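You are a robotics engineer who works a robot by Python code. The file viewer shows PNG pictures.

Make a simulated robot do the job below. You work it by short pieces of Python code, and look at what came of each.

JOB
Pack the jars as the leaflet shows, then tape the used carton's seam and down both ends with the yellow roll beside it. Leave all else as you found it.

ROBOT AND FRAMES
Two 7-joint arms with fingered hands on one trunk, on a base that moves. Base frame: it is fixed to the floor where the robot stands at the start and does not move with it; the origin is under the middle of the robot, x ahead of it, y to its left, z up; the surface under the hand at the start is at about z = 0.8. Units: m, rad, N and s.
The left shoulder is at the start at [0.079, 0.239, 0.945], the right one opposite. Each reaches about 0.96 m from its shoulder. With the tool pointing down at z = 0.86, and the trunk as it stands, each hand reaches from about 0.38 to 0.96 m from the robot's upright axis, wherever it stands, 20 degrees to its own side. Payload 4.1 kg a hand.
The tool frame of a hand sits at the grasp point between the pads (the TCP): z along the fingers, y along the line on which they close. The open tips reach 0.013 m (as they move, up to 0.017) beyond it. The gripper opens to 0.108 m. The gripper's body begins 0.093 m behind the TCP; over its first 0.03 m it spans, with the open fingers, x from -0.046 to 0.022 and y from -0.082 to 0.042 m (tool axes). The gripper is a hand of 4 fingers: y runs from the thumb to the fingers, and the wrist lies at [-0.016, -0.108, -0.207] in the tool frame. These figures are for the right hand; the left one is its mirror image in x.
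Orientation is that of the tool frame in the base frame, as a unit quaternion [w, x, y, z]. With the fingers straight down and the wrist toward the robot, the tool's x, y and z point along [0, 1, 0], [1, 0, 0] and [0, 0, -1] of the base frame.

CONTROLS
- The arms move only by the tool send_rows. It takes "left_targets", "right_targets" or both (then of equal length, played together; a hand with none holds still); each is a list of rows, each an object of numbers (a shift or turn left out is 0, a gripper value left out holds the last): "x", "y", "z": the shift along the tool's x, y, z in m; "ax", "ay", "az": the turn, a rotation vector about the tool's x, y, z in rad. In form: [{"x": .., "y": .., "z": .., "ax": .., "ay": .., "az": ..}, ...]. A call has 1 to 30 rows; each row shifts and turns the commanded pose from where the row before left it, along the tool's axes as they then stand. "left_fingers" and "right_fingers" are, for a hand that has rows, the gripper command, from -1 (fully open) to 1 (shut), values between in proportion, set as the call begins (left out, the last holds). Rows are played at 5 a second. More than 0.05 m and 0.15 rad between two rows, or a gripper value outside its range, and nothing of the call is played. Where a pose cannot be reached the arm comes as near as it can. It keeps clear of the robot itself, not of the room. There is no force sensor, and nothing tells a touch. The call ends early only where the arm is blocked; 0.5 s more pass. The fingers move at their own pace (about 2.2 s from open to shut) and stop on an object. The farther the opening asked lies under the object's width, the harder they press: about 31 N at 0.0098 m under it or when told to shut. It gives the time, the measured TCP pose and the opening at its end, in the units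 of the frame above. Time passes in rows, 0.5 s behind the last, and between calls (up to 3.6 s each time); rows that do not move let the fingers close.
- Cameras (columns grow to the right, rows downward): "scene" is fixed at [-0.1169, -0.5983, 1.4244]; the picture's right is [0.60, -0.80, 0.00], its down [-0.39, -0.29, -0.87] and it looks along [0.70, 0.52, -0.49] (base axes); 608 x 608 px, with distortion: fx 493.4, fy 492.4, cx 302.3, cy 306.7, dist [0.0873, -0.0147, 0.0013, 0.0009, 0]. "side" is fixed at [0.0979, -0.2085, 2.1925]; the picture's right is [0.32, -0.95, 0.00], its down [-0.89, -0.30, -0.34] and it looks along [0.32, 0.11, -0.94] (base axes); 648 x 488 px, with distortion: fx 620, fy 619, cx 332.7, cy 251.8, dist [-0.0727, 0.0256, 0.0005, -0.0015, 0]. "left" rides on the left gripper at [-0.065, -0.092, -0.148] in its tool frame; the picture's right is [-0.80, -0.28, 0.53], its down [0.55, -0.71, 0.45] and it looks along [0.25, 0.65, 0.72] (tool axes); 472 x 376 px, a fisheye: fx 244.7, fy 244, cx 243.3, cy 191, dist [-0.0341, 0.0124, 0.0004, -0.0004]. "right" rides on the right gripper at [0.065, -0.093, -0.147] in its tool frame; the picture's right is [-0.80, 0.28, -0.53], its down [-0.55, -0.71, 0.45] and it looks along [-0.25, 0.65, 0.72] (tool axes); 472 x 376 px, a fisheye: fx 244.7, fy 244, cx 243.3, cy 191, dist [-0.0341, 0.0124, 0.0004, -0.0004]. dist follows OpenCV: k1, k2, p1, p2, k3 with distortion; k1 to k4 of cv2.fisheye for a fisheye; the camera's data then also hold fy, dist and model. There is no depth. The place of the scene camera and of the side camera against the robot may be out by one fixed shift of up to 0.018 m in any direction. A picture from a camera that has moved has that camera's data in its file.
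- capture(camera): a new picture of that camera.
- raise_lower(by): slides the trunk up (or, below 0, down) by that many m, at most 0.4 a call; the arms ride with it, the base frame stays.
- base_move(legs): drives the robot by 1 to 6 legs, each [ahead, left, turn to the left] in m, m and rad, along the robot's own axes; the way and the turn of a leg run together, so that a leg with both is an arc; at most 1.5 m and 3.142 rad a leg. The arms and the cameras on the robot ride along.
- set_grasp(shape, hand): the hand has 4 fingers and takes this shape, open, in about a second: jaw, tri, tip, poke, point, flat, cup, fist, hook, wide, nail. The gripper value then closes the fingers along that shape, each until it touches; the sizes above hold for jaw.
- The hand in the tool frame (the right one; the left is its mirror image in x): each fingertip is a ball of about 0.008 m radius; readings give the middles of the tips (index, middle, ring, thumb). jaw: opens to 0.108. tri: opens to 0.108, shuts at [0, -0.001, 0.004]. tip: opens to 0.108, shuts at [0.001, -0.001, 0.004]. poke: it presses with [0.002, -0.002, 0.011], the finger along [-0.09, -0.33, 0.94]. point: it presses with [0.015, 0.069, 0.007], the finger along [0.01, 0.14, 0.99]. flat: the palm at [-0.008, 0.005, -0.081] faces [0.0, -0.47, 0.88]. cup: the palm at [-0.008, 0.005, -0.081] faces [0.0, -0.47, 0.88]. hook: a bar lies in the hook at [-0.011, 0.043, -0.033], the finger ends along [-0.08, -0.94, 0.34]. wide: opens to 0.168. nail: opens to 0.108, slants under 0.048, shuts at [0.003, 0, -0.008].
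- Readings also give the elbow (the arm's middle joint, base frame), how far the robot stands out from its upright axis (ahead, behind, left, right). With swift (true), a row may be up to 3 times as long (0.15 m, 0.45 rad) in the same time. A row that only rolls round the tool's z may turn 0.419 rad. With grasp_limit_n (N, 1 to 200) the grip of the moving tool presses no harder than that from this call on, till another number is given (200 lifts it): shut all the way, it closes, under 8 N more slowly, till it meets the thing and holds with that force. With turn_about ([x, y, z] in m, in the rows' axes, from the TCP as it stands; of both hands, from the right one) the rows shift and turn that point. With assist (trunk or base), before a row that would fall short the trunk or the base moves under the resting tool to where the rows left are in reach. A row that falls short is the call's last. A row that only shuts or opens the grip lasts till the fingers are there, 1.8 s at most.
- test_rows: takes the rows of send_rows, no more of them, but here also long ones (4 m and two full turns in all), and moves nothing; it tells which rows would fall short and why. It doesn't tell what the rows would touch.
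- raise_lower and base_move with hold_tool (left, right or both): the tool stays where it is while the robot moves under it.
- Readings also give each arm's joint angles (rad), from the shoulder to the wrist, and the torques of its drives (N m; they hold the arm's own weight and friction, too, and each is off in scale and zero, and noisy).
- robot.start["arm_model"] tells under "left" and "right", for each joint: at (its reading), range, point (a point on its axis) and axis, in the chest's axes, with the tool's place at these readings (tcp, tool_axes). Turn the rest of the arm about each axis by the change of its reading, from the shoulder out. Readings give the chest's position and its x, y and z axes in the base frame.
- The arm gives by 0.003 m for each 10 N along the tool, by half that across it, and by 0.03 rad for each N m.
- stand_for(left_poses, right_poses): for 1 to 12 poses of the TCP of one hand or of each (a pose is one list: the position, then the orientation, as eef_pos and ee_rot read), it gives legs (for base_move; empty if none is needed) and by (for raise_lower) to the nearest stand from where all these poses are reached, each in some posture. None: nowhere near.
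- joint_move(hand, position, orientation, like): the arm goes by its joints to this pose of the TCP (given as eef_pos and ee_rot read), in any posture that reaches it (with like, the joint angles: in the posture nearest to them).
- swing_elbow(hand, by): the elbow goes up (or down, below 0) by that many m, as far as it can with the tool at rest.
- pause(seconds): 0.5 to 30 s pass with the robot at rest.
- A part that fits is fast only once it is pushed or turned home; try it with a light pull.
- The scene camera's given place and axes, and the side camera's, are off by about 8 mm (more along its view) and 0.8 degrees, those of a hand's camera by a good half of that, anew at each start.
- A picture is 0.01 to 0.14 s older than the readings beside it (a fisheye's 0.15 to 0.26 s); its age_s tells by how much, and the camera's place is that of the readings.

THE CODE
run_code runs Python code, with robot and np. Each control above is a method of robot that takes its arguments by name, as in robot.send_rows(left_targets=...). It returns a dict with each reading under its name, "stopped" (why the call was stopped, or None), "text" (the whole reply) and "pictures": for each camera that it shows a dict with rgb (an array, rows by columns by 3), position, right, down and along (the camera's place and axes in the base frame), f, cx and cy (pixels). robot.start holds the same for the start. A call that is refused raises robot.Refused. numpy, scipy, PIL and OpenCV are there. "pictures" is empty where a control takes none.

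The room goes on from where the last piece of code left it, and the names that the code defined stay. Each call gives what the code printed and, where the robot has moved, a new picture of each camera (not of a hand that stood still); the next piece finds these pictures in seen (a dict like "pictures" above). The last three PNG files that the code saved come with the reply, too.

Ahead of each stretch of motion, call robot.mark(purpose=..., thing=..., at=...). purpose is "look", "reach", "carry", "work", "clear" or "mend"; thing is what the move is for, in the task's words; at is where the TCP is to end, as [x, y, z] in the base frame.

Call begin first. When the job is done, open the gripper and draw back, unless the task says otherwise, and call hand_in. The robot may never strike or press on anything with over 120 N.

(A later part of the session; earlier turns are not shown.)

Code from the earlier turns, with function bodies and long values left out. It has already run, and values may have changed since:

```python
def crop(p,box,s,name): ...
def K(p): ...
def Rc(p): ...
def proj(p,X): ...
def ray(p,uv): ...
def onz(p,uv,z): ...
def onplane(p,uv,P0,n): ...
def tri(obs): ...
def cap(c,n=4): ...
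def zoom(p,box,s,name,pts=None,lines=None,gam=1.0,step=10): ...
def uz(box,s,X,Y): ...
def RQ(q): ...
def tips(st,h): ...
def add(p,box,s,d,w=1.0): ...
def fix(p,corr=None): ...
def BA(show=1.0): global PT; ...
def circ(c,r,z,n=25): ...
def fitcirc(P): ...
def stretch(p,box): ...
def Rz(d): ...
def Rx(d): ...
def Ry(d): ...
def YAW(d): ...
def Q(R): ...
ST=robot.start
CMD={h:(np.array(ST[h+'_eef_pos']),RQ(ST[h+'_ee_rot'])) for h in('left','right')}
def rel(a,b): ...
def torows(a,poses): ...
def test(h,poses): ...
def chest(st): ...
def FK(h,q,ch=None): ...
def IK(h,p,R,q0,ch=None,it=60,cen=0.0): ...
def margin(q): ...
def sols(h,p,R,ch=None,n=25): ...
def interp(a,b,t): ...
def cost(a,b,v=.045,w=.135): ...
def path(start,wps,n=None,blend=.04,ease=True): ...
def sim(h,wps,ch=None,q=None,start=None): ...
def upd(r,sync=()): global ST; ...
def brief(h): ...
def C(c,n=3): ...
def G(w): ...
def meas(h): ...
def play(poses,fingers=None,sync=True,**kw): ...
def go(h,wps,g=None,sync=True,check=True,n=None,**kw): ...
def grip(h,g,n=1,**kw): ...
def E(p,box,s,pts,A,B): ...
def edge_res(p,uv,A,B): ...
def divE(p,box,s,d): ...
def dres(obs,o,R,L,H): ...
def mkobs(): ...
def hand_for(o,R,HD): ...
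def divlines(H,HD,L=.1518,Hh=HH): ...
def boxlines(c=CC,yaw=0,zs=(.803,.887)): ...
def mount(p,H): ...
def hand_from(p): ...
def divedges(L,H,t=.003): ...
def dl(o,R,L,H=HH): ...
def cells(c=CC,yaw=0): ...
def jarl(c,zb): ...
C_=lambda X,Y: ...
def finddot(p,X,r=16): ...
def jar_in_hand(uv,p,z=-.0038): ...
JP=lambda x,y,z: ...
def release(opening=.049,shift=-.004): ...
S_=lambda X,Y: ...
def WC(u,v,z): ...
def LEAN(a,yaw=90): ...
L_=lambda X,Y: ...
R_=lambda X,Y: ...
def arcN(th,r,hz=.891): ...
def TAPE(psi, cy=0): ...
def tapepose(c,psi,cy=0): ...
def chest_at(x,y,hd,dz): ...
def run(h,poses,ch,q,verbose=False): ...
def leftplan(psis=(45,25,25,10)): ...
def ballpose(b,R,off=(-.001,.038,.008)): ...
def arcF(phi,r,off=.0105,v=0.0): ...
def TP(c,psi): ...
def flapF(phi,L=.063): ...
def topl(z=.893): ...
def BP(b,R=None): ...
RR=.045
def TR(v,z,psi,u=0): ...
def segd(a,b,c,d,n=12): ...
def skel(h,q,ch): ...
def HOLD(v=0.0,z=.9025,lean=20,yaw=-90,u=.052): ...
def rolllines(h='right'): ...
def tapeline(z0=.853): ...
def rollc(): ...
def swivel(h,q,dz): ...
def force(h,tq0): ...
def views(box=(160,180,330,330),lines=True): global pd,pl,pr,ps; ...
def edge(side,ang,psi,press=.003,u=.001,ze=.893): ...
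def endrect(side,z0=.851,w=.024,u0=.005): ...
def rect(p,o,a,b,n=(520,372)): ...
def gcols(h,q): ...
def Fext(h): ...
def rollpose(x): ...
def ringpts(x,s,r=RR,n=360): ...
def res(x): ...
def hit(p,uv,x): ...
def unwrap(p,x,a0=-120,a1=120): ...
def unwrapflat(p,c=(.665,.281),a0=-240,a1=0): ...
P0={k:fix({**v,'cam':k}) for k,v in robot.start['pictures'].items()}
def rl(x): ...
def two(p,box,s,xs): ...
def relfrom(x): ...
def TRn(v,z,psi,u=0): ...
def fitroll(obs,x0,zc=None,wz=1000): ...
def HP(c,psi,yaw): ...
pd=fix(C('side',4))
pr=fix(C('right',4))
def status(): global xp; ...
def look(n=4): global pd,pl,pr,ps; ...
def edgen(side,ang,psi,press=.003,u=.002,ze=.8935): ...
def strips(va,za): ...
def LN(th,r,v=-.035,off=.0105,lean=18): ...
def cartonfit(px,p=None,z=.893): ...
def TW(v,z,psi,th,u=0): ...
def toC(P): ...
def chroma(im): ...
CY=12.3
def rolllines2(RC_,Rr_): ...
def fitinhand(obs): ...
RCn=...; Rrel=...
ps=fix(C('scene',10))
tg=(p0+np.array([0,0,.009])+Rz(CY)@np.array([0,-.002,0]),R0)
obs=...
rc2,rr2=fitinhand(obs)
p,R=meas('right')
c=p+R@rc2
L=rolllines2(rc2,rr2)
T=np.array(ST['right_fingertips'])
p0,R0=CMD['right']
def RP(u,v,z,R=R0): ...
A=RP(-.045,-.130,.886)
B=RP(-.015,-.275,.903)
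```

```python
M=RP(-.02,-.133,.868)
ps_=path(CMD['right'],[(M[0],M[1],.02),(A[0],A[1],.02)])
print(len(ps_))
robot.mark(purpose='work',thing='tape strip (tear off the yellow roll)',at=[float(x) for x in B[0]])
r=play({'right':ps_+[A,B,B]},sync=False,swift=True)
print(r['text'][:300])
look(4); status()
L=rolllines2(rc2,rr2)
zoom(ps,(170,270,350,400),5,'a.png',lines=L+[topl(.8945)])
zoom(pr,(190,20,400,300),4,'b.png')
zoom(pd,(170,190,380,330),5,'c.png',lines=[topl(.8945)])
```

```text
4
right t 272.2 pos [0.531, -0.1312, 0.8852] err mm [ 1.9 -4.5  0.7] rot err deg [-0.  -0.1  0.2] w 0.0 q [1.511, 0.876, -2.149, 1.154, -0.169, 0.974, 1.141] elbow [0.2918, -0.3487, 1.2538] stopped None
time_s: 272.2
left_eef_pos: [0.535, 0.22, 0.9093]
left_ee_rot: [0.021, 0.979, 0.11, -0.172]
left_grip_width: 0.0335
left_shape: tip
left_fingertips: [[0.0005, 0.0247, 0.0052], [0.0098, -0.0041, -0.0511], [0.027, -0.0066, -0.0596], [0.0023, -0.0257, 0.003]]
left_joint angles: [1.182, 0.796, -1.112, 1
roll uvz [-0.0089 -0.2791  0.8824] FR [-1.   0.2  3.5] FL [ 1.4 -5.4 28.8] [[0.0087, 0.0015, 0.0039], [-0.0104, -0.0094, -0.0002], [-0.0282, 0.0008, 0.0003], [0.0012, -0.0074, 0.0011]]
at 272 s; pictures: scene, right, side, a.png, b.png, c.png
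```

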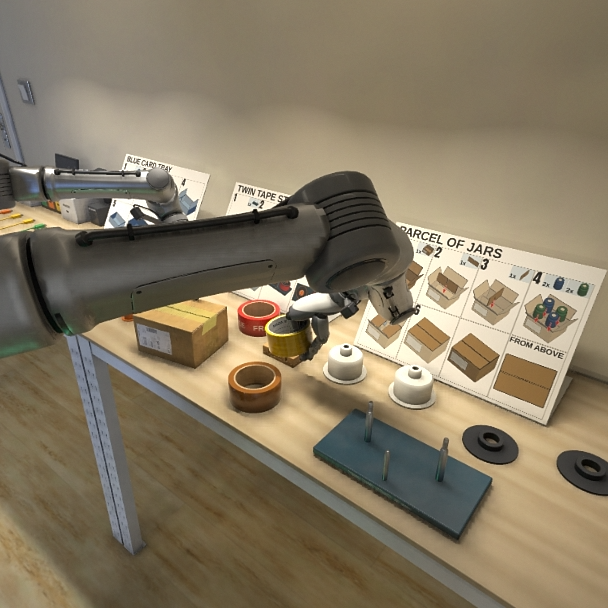

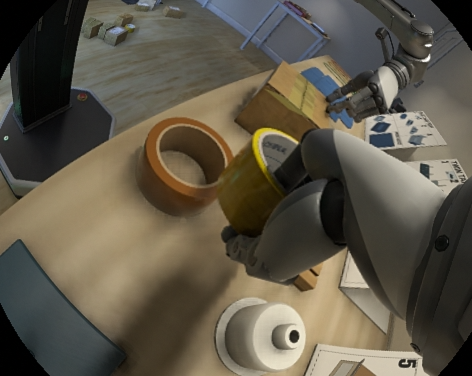

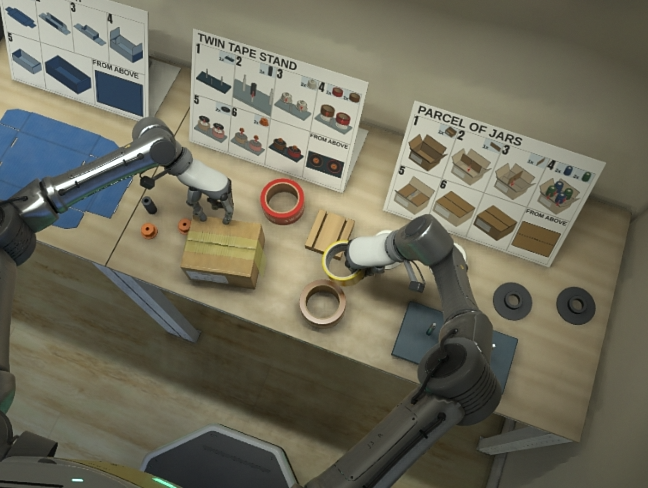

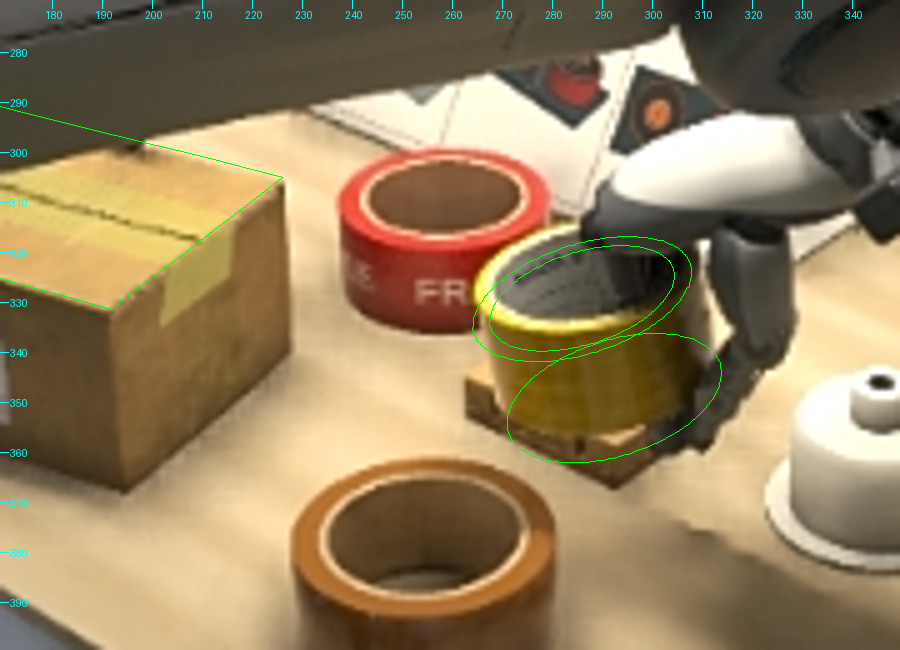

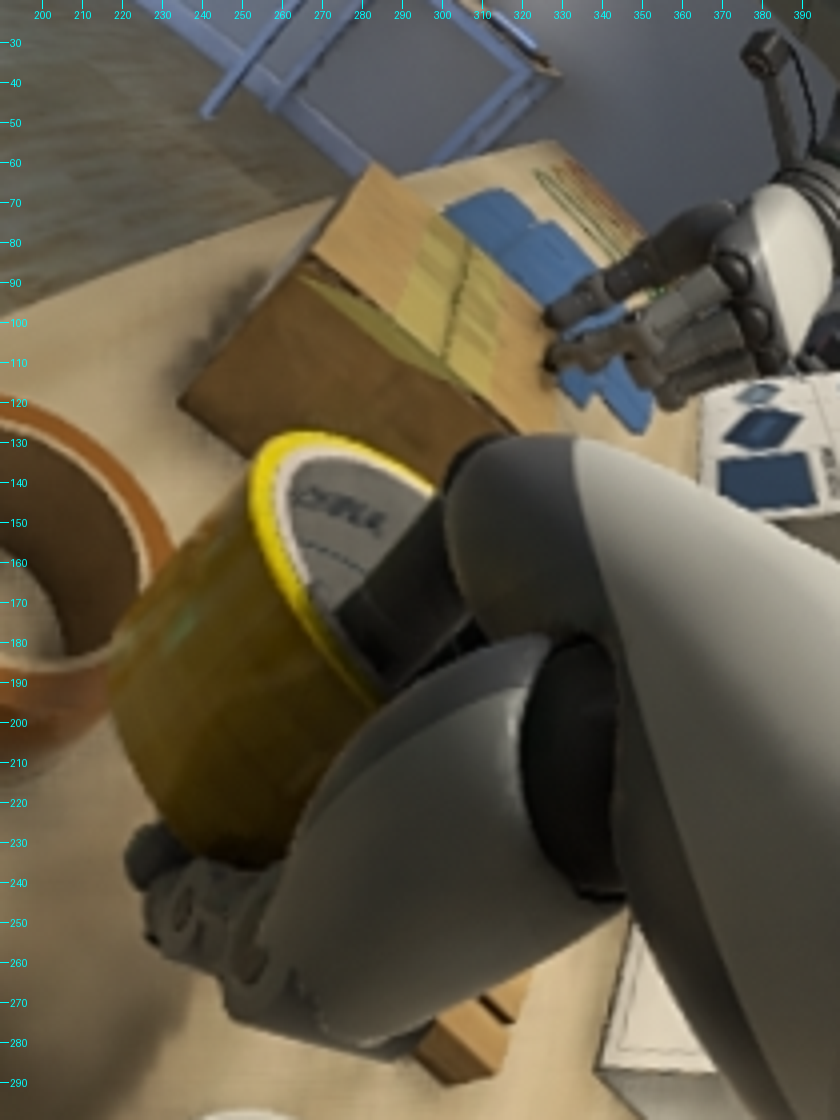

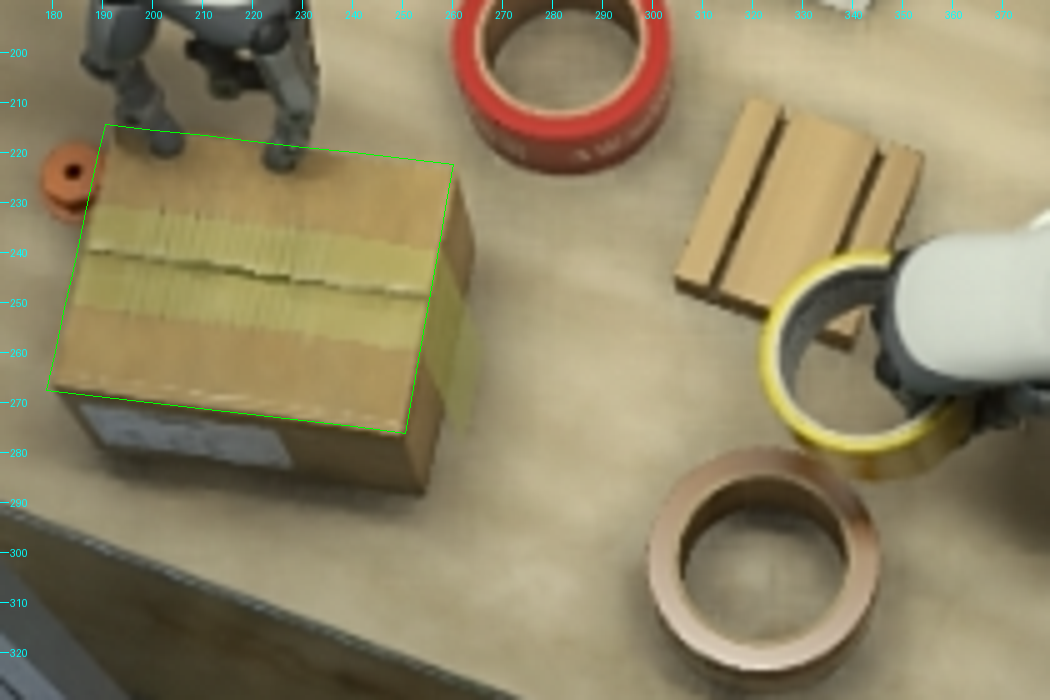

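```python
look(8)
zoom(ps,(185,300,240,350),18,'a.png',gam=.8,step=5)
zoom(pd,(240,225,290,290),15,'b.png',gam=.8,step=5)
zoom(pr,(245,65,325,135),13,'c.png',gam=.8,step=5)
```

```text
at 272 s; pictures: a.png, b.png, c.png
```

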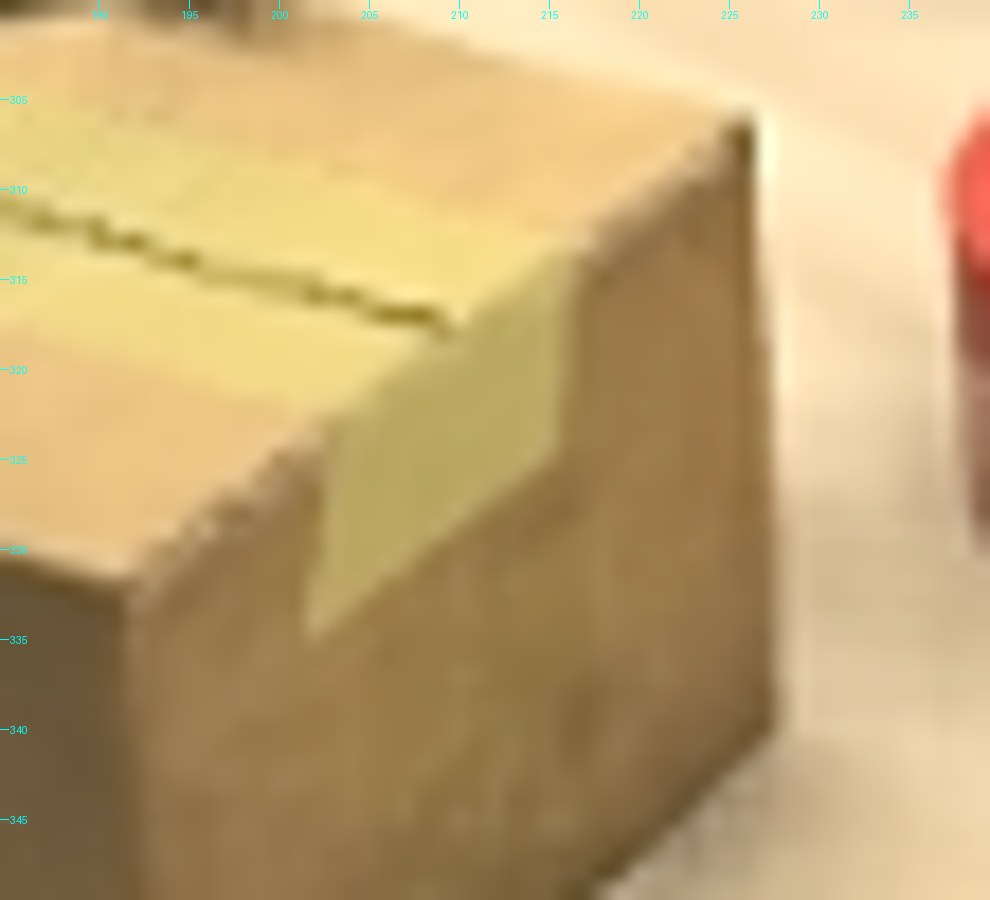

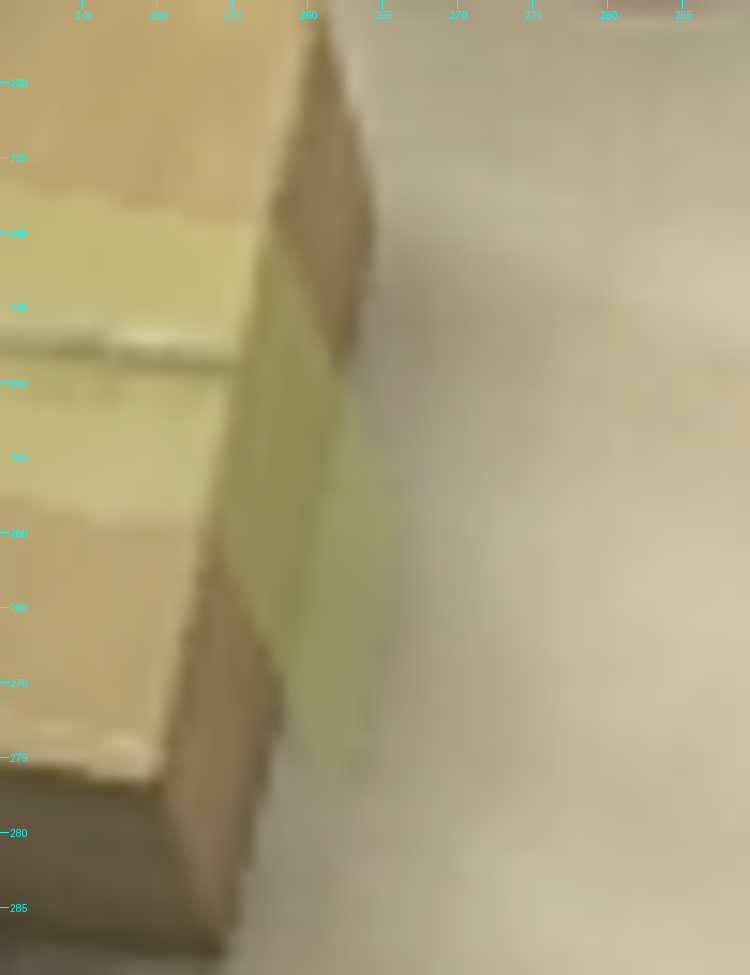

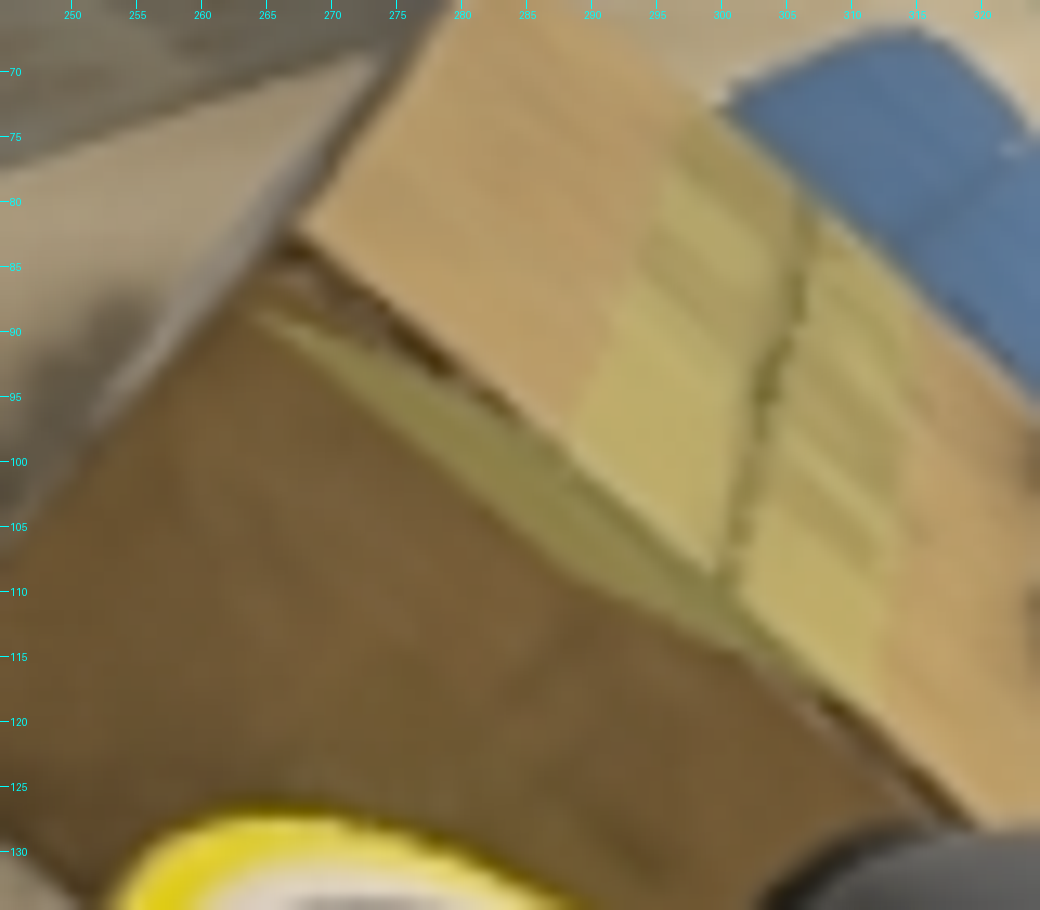

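```python
for nm,o in [('end near',[(ps,(201.3,335.3)),(pd,(262.3,277.3)),(pr,(263,88))]),
             ('end far',[(ps,(215.3,325)),(pd,(266,257.5)),(pr,(288,108.5))]),
             ('root near',[(ps,(202.8,323)),(pd,(253.3,259.5)),(pr,(288,99.5))]),
             ('root far',[(ps,(216.5,313)),(pd,(257.3,239.5)),(pr,(311,119))])]:
    P,e=tri(o); print(nm,toC(P).round(4),np.round(e,1).tolist())
zoom(ps,(255,295,335,375),11,'a.png')
zoom(pd,(310,225,390,300),12,'b.png')
zoom(pr,(205,110,345,280),6,'c.png')
```

```text
end near [-0.0657 -0.1057  0.895 ] [[0.4, -1.0], [-0.4, 0.6], [-0.6, 0.8]]
end far [-0.0198 -0.1074  0.8955] [[-0.2, -0.9], [-0.0, 0.9], [0.1, 1.2]]
root near [-0.0256 -0.0801  0.8952] [[-0.1, -0.5], [0.1, -0.1], [-0.7, 0.2]]
root far [ 0.0213 -0.0821  0.8966] [[-0.6, -0.5], [0.4, 0.2], [-0.1, 0.7]]
at 272 s; pictures: a.png, b.png, c.png
```

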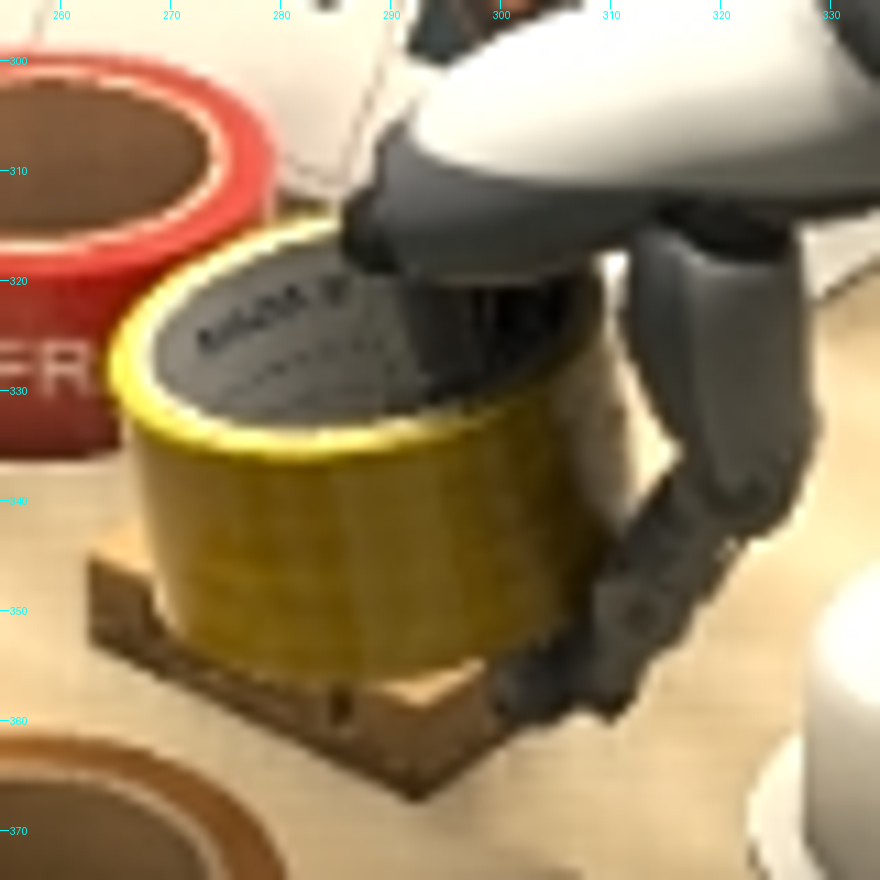

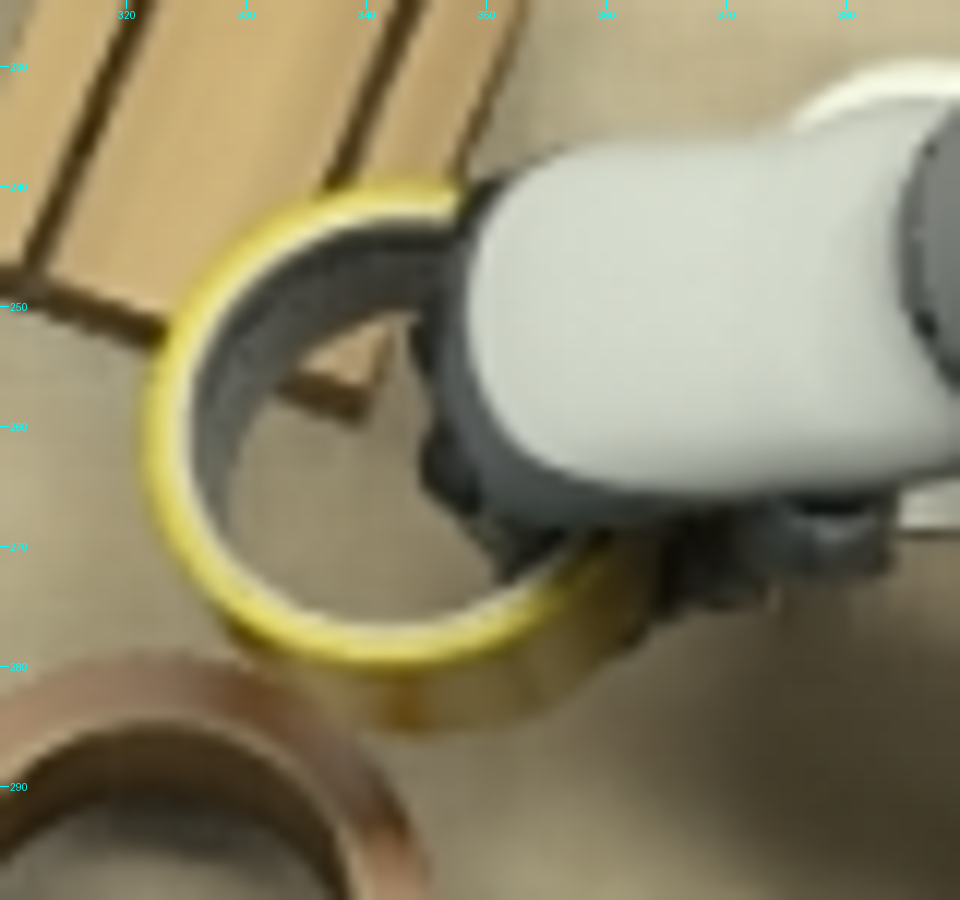

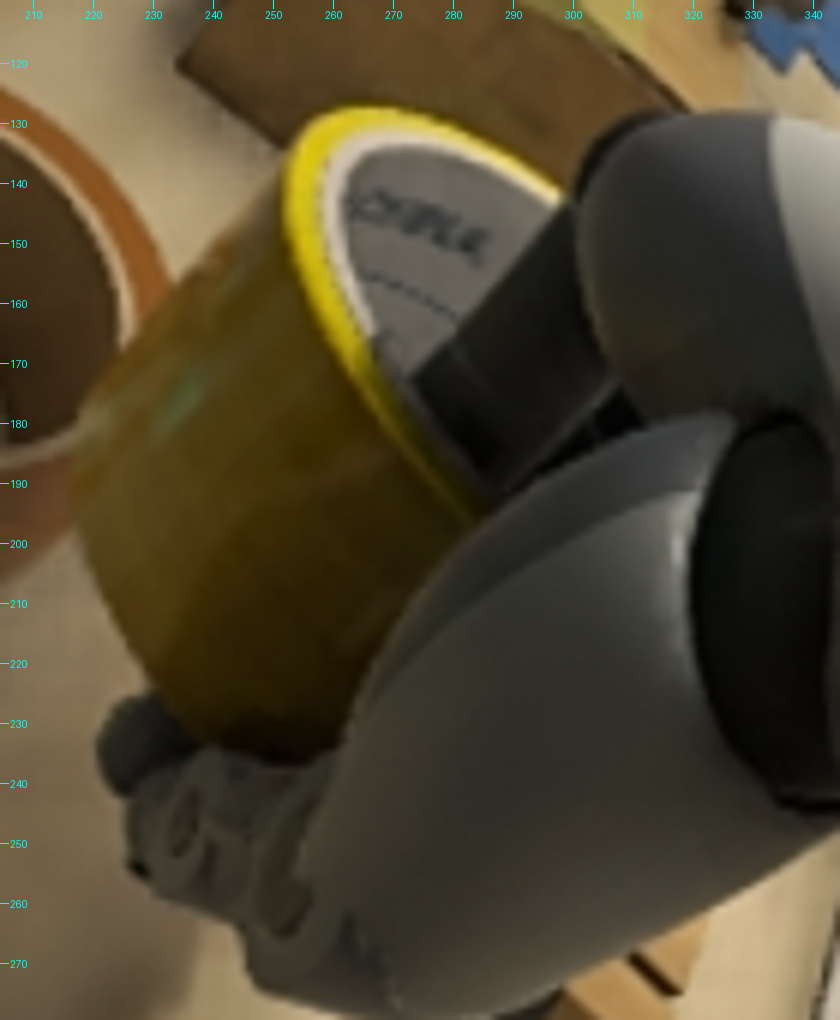

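```python
obs=[(pd,np.array([(321.3,260),(323.5,251),(330,243.5),(340,239.5),(347,239.7),(323,269),(328,276),(336,279.5),(345,280),(353,277.5)]),-.024,1),
(ps,np.array([(264.3,328),(267,322),(274,317),(283,314),(266,333),(274,335.7),(284,336),(295,334),(304,329)]),-.024,1),
(ps,np.array([(270,352),(277,356),(287,356.5),(297,354.5),(305,350.5),(311,344)]),.024,1),
(pr,np.array([(298,141.5),(283,132),(267,127),(256,130.5),(251.3,143),(255,160),(265,177),(278,193)]),-.024,.5),
(pr,np.array([(216.3,188),(219,203),(228,222),(237,233)]),.024,.5)]
rc3,rr3=fitinhand(obs)
p,R=meas('right'); c=p+R@rc3; print('uvz',toC(c),'axis(uvz)',Rz(-CY)@R@rr3[:,2])
L=rolllines2(rc3,rr3)
print('zmin rel TCP',min(x[2] for x in L[2])-p[2],'zmax of bottom rim',max(x[2] for x in L[2])-p[2])
for t in np.array(ST['right_fingertips']):
    d=rr3.T@(t-rc3); print('tip r,ax',np.hypot(d[0],d[1]).round(4),d[2].round(4))
print(P0.keys())
q0=fix(P0['side']); s0=fix(P0['scene'])
uv=proj(q0,[[.665,.281,.83]])[0]; print(uv)
zoom(q0,(int(uv[0])-40,int(uv[1])-40,int(uv[0])+40,int(uv[1])+40),11,'a.png',lines=[circ((.665,.281),.045,.849)])
uv=proj(s0,[[.665,.281,.83]])[0]; print(uv)
zoom(s0,(int(uv[0])-35,int(uv[1])-30,int(uv[0])+35,int(uv[1])+30),13,'b.png',lines=[circ((.665,.281),.045,.849)])
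zoom(pd,(130,110,330,300),5,'c.png',lines=[circ((.665,.281),.045,.849),circ((.665,.281),.045,.801)])
```

```text
[-0.0065  0.0425 -0.0303] [10.  -2.8] [0.3 0.  0.1 0.2 0.3 0.1 0.5 0.2 0.5 1.  0.6 0.9 0.8 0.8 0.8 0.3 0.4 0.7 0.4 0.1 0.1 0.3 0.4 0.7 0.8 0.2 0.4 0.5 0.3 0.7 0.2 0.1 0.1 0.2 0.5 0.3 0.2]
uvz [-0.0164 -0.2789  0.9165] axis(uvz) [ 0.0625 -0.1538 -0.9861]
zmin rel TCP 0.000131715780217867 zmax of bottom rim 0.015071511731138965
tip r,ax 0.0385 0.0401
tip r,ax 0.0459 0.0389
tip r,ax 0.0409 0.0384
tip r,ax 0.0447 0.0392
dict_keys(['scene', 'right', 'left', 'side'])
[217.855  177.3566]
[211.6774 294.3751]
at 272 s; pictures: a.png, b.png, c.png
```

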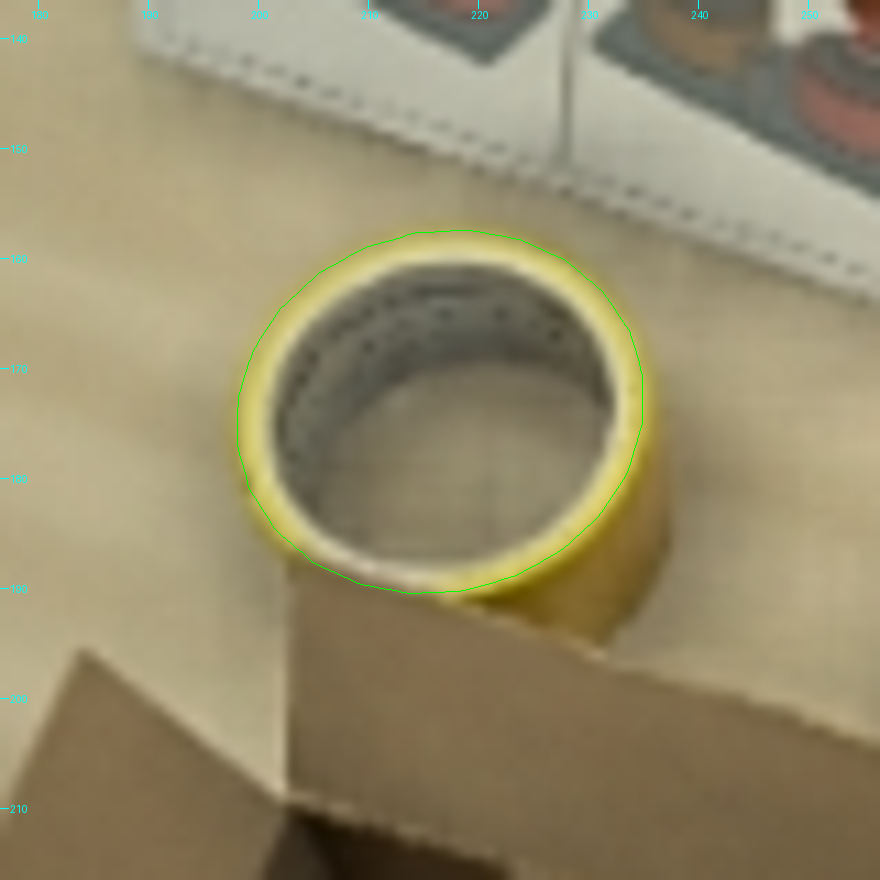

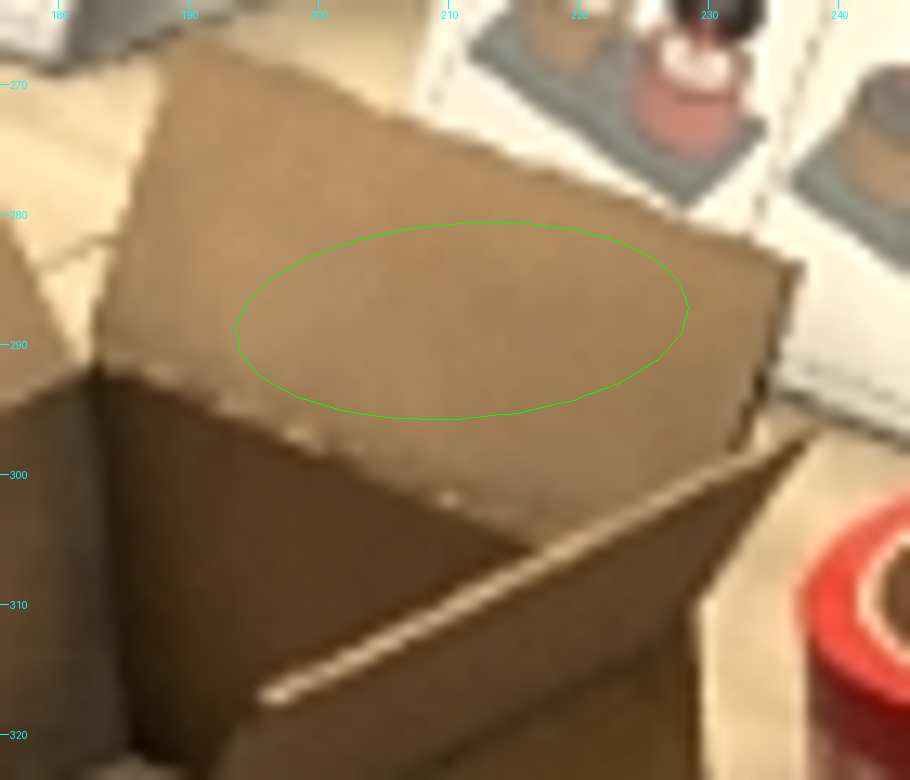

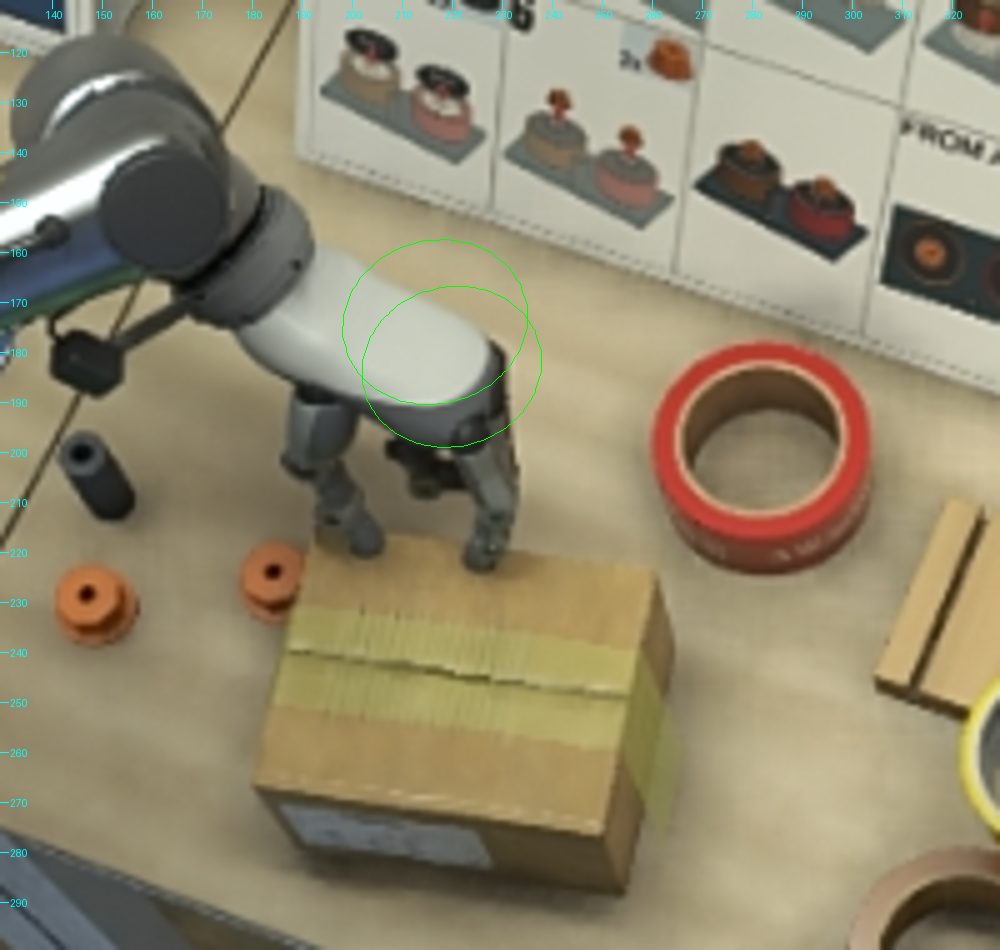

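```python
for uv in [(409,300),(392,354),(503,393),(518,338)]: print('plate',onz(pd,uv,.815).round(3))
for uv in [(356,408),(314,451)]: print('plate s',onz(ps,uv,.815).round(3))
print('hub1',onz(ps,(344.5,369),.803).round(3),'brown',onz(pd,(322.5,302),.85).round(3))
for uv in [(304.5,246),(339.5,256),(353.5,220),(319,209)]: print('rack',onz(pd,uv,.82).round(3))
T0=np.array([.525,-.165])
zoom(pd,(280,190,480,380),5,'a.png',lines=[circ(T0,.045,.801),circ(T0,.045,.849)])
zoom(ps,(220,310,420,460),5,'b.png',lines=[circ(T0,.045,.801),circ(T0,.045,.849)])
```

```text
plate [ 0.526 -0.251  0.815]
plate [ 0.394 -0.252  0.815]
plate [ 0.391 -0.509  0.815]
plate [ 0.522 -0.511  0.815]
plate s [ 0.528 -0.254  0.815]
plate s [ 0.39  -0.256  0.815]
hub1 [ 0.635 -0.16   0.803] brown [ 0.447 -0.069  0.85 ]
rack [0.57 0.02 0.82]
rack [ 0.573 -0.066  0.82 ]
rack [ 0.671 -0.067  0.82 ]
rack [0.671 0.02  0.82 ]
at 272 s; pictures: a.png, b.png
```

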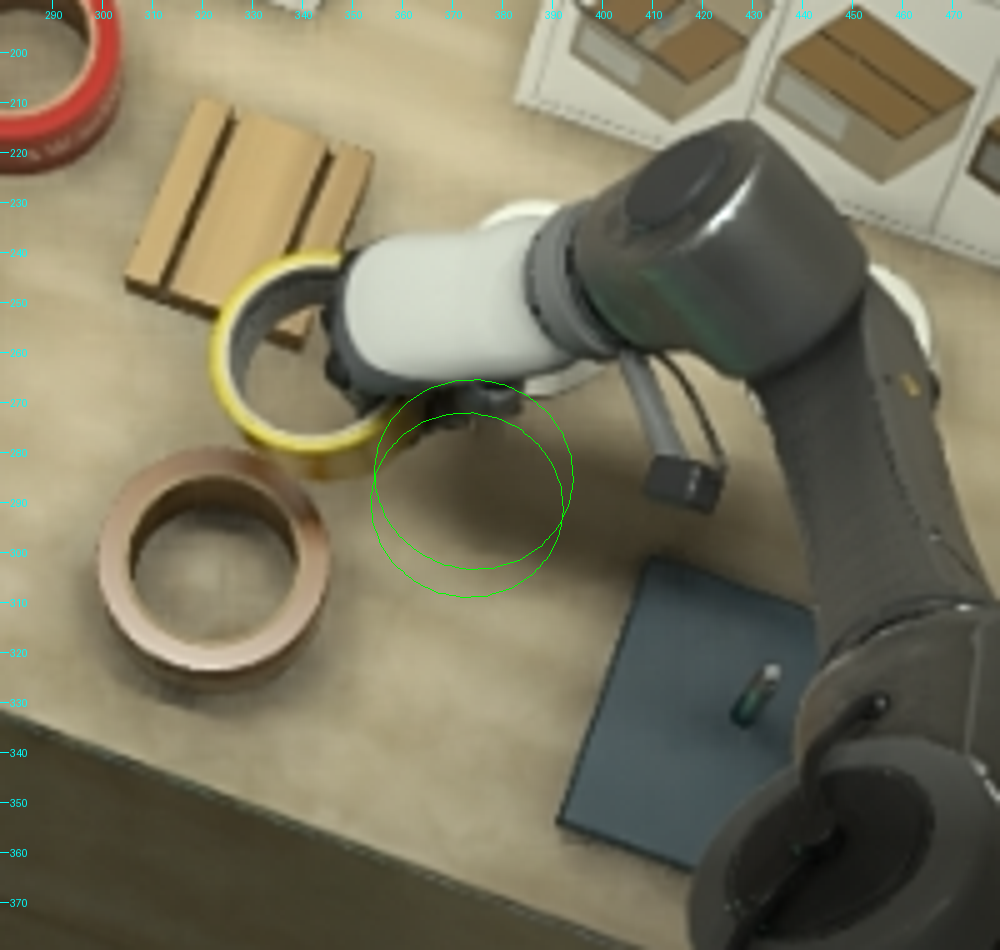

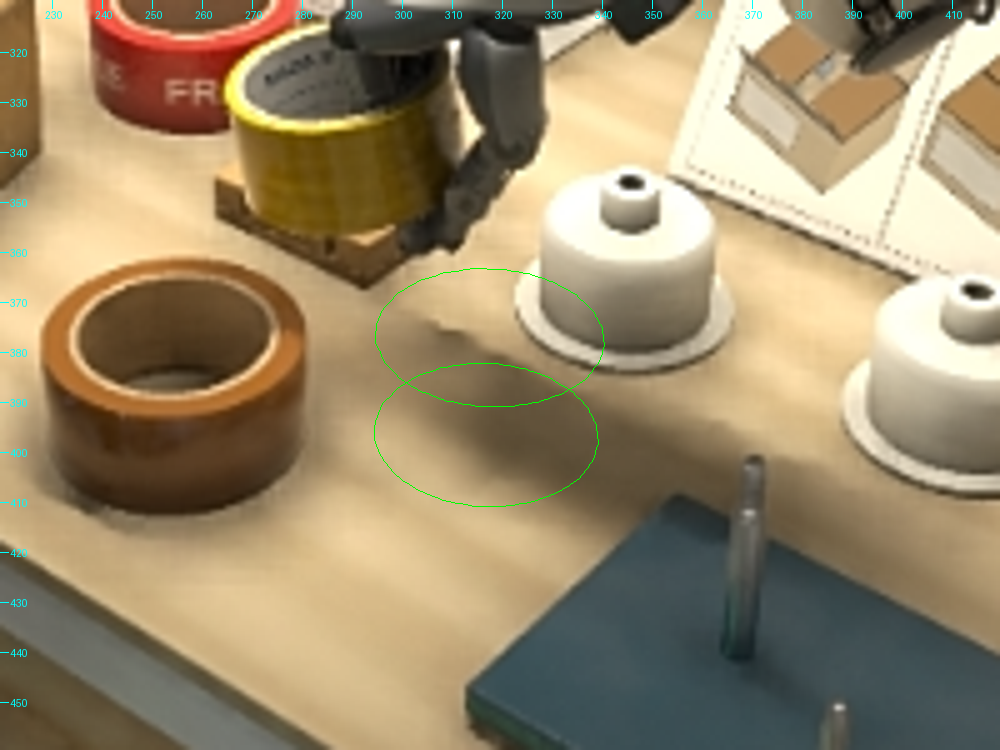

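```python
p0,R0=CMD['right']
R1=R0@Rx(8)
ring=np.array([rc3+rr3@np.array([RR*np.cos(t),RR*np.sin(t),.024]) for t in np.linspace(0,2*np.pi,73)])
print('roll lowest rel',(R1@ring.T)[2].min(),'tips lowest rel',(R1@np.array(ST['right_fingertips']).T)[2].min()-.008)
op=np.array([[0.0092,0.026,0.0042],[-0.0102,0.026,0.0046],[-0.0278,0.03,0.0005],[-0.0009,-0.026,0.0037]]); print('open tips lowest rel',(R1@op.T)[2].min()-.008)
T0=np.array([.525,-.158])
off=R0@np.array([-.0065,.038,0])
P1=np.array([T0[0]-off[0],T0[1]-off[1],.818]); print(P1)
robot.mark(purpose='mend',thing='yellow roll',at=[float(x) for x in P1])
go('right',[(P1+[0,.002,.06],R1,.03,.025),(P1,R1,.018)],sync=False)
look(3); status()
zoom(ps,(260,320,380,440),8,'a.png',lines=[circ(T0,.045,.801)])
zoom(pr,(150,80,370,320),4,'b.png',lines=[circ(T0,.045,.801)])
```

```text
roll lowest rel -0.011064517954668944 tips lowest rel -0.012166346361745208
open tips lowest rel -0.015502212021819534
[ 0.5267 -0.1965  0.818 ]
right t 274.8 pos [0.5259, -0.1985, 0.8173] err mm [-0.8 -2.  -0.7] rot err deg [ 0.1 -0.2  0.3] w 0.0 q [1.417, 0.88, -2.166, 1.08, -0.283, 0.925, 1.105] elbow [0.2874, -0.3575, 1.2237] stopped None
roll uvz [-0.0281 -0.3446  0.8089] FR [-1.6 -0.2  3.6] FL [ 0.5 -1.4 29.2] [[0.0092, -0.0003, 0.004], [-0.0104, -0.0094, -0.0002], [-0.0267, 0.0017, 0.0012], [0.0012, -0.0074, 0.0011]]
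at 275 s; pictures: scene, right, side, a.png, b.png
```

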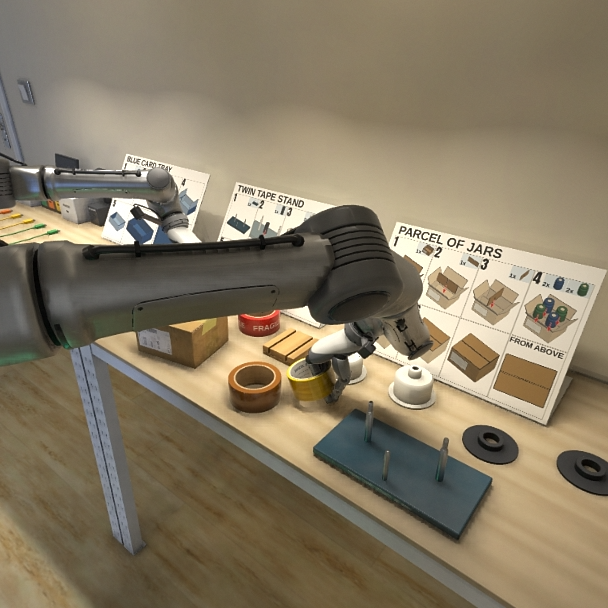

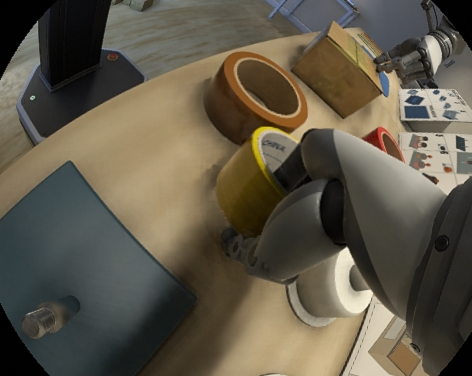

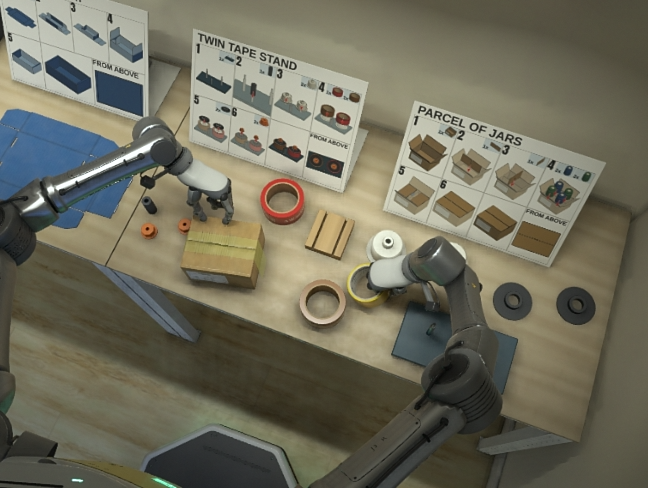

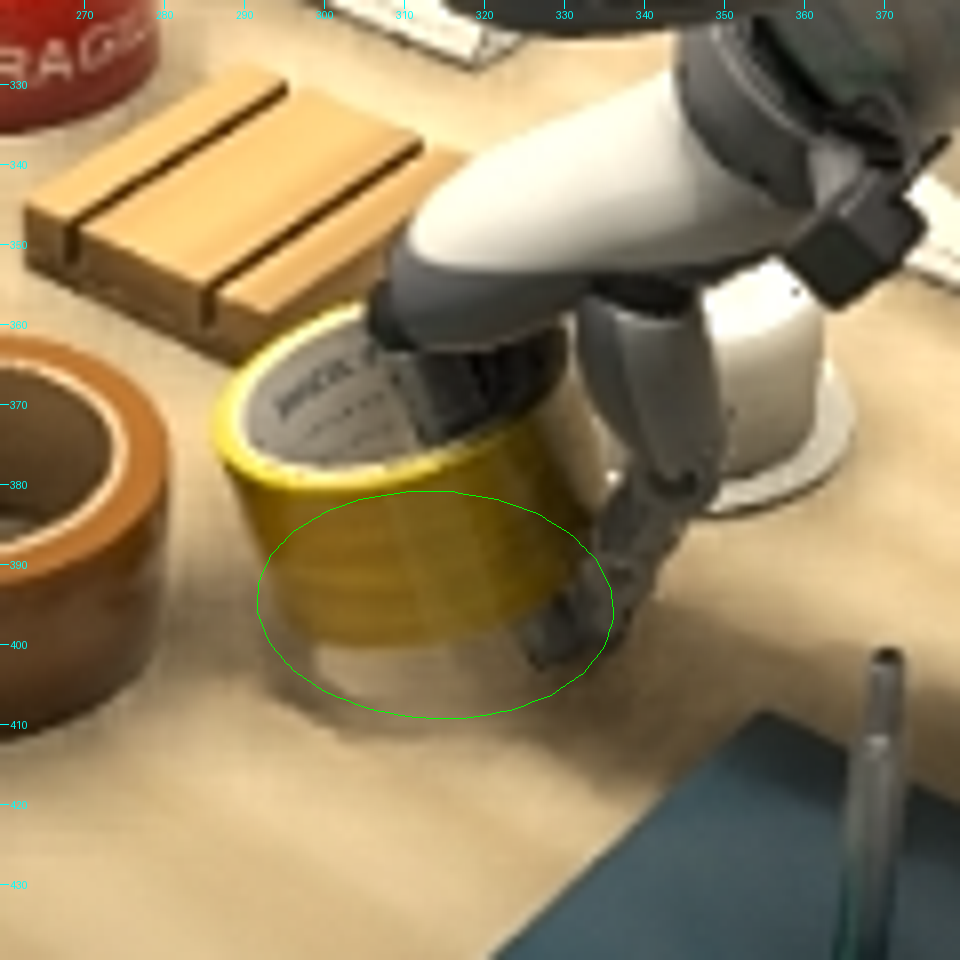

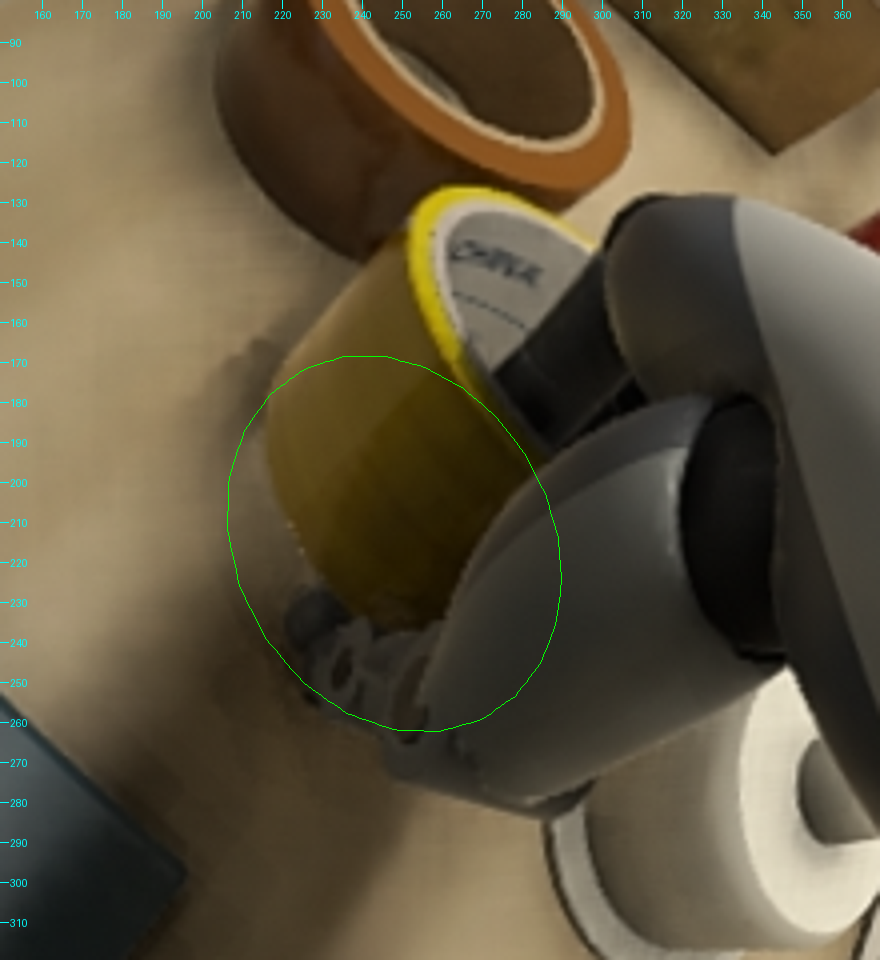

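```python
robot.mark(purpose='clear',thing='yellow roll',at=[float(x) for x in P1+[0,0,.07]])
grip('right',G(.034))
look(3); status()
zoom(ps,(260,320,380,440),8,'a.png',lines=[circ(T0,.045,.801),circ(T0,.045,.849)])
zoom(pd,(330,240,420,330),9,'b.png',lines=[circ(T0,.045,.849)])
```

```text
right t 276.7 pos [0.5247, -0.1991, 0.8178] err mm [-2.  -2.6 -0.2] rot err deg [ 0.1 -0.2  0.3] w 0.0342 q [1.417, 0.881, -2.166, 1.084, -0.283, 0.923, 1.105] elbow [0.2826, -0.359, 1.2225] stopped None
[[0.0086, 0.0237, 0.004], [-0.0105, 0.0252, 0.0042], [-0.0274, 0.0249, 0.0006], [-0.0019, -0.0257, 0.0031]]
roll uvz [-0.0294 -0.3449  0.8094] FR [-1.   0.   3.9] FL [ 0.8 -3.7 28.1] [[0.0086, 0.0237, 0.004], [-0.0105, 0.0252, 0.0042], [-0.0274, 0.0249, 0.0006], [-0.0019, -0.0257, 0.0031]]
at 277 s; pictures: scene, right, side, a.png, b.png
```

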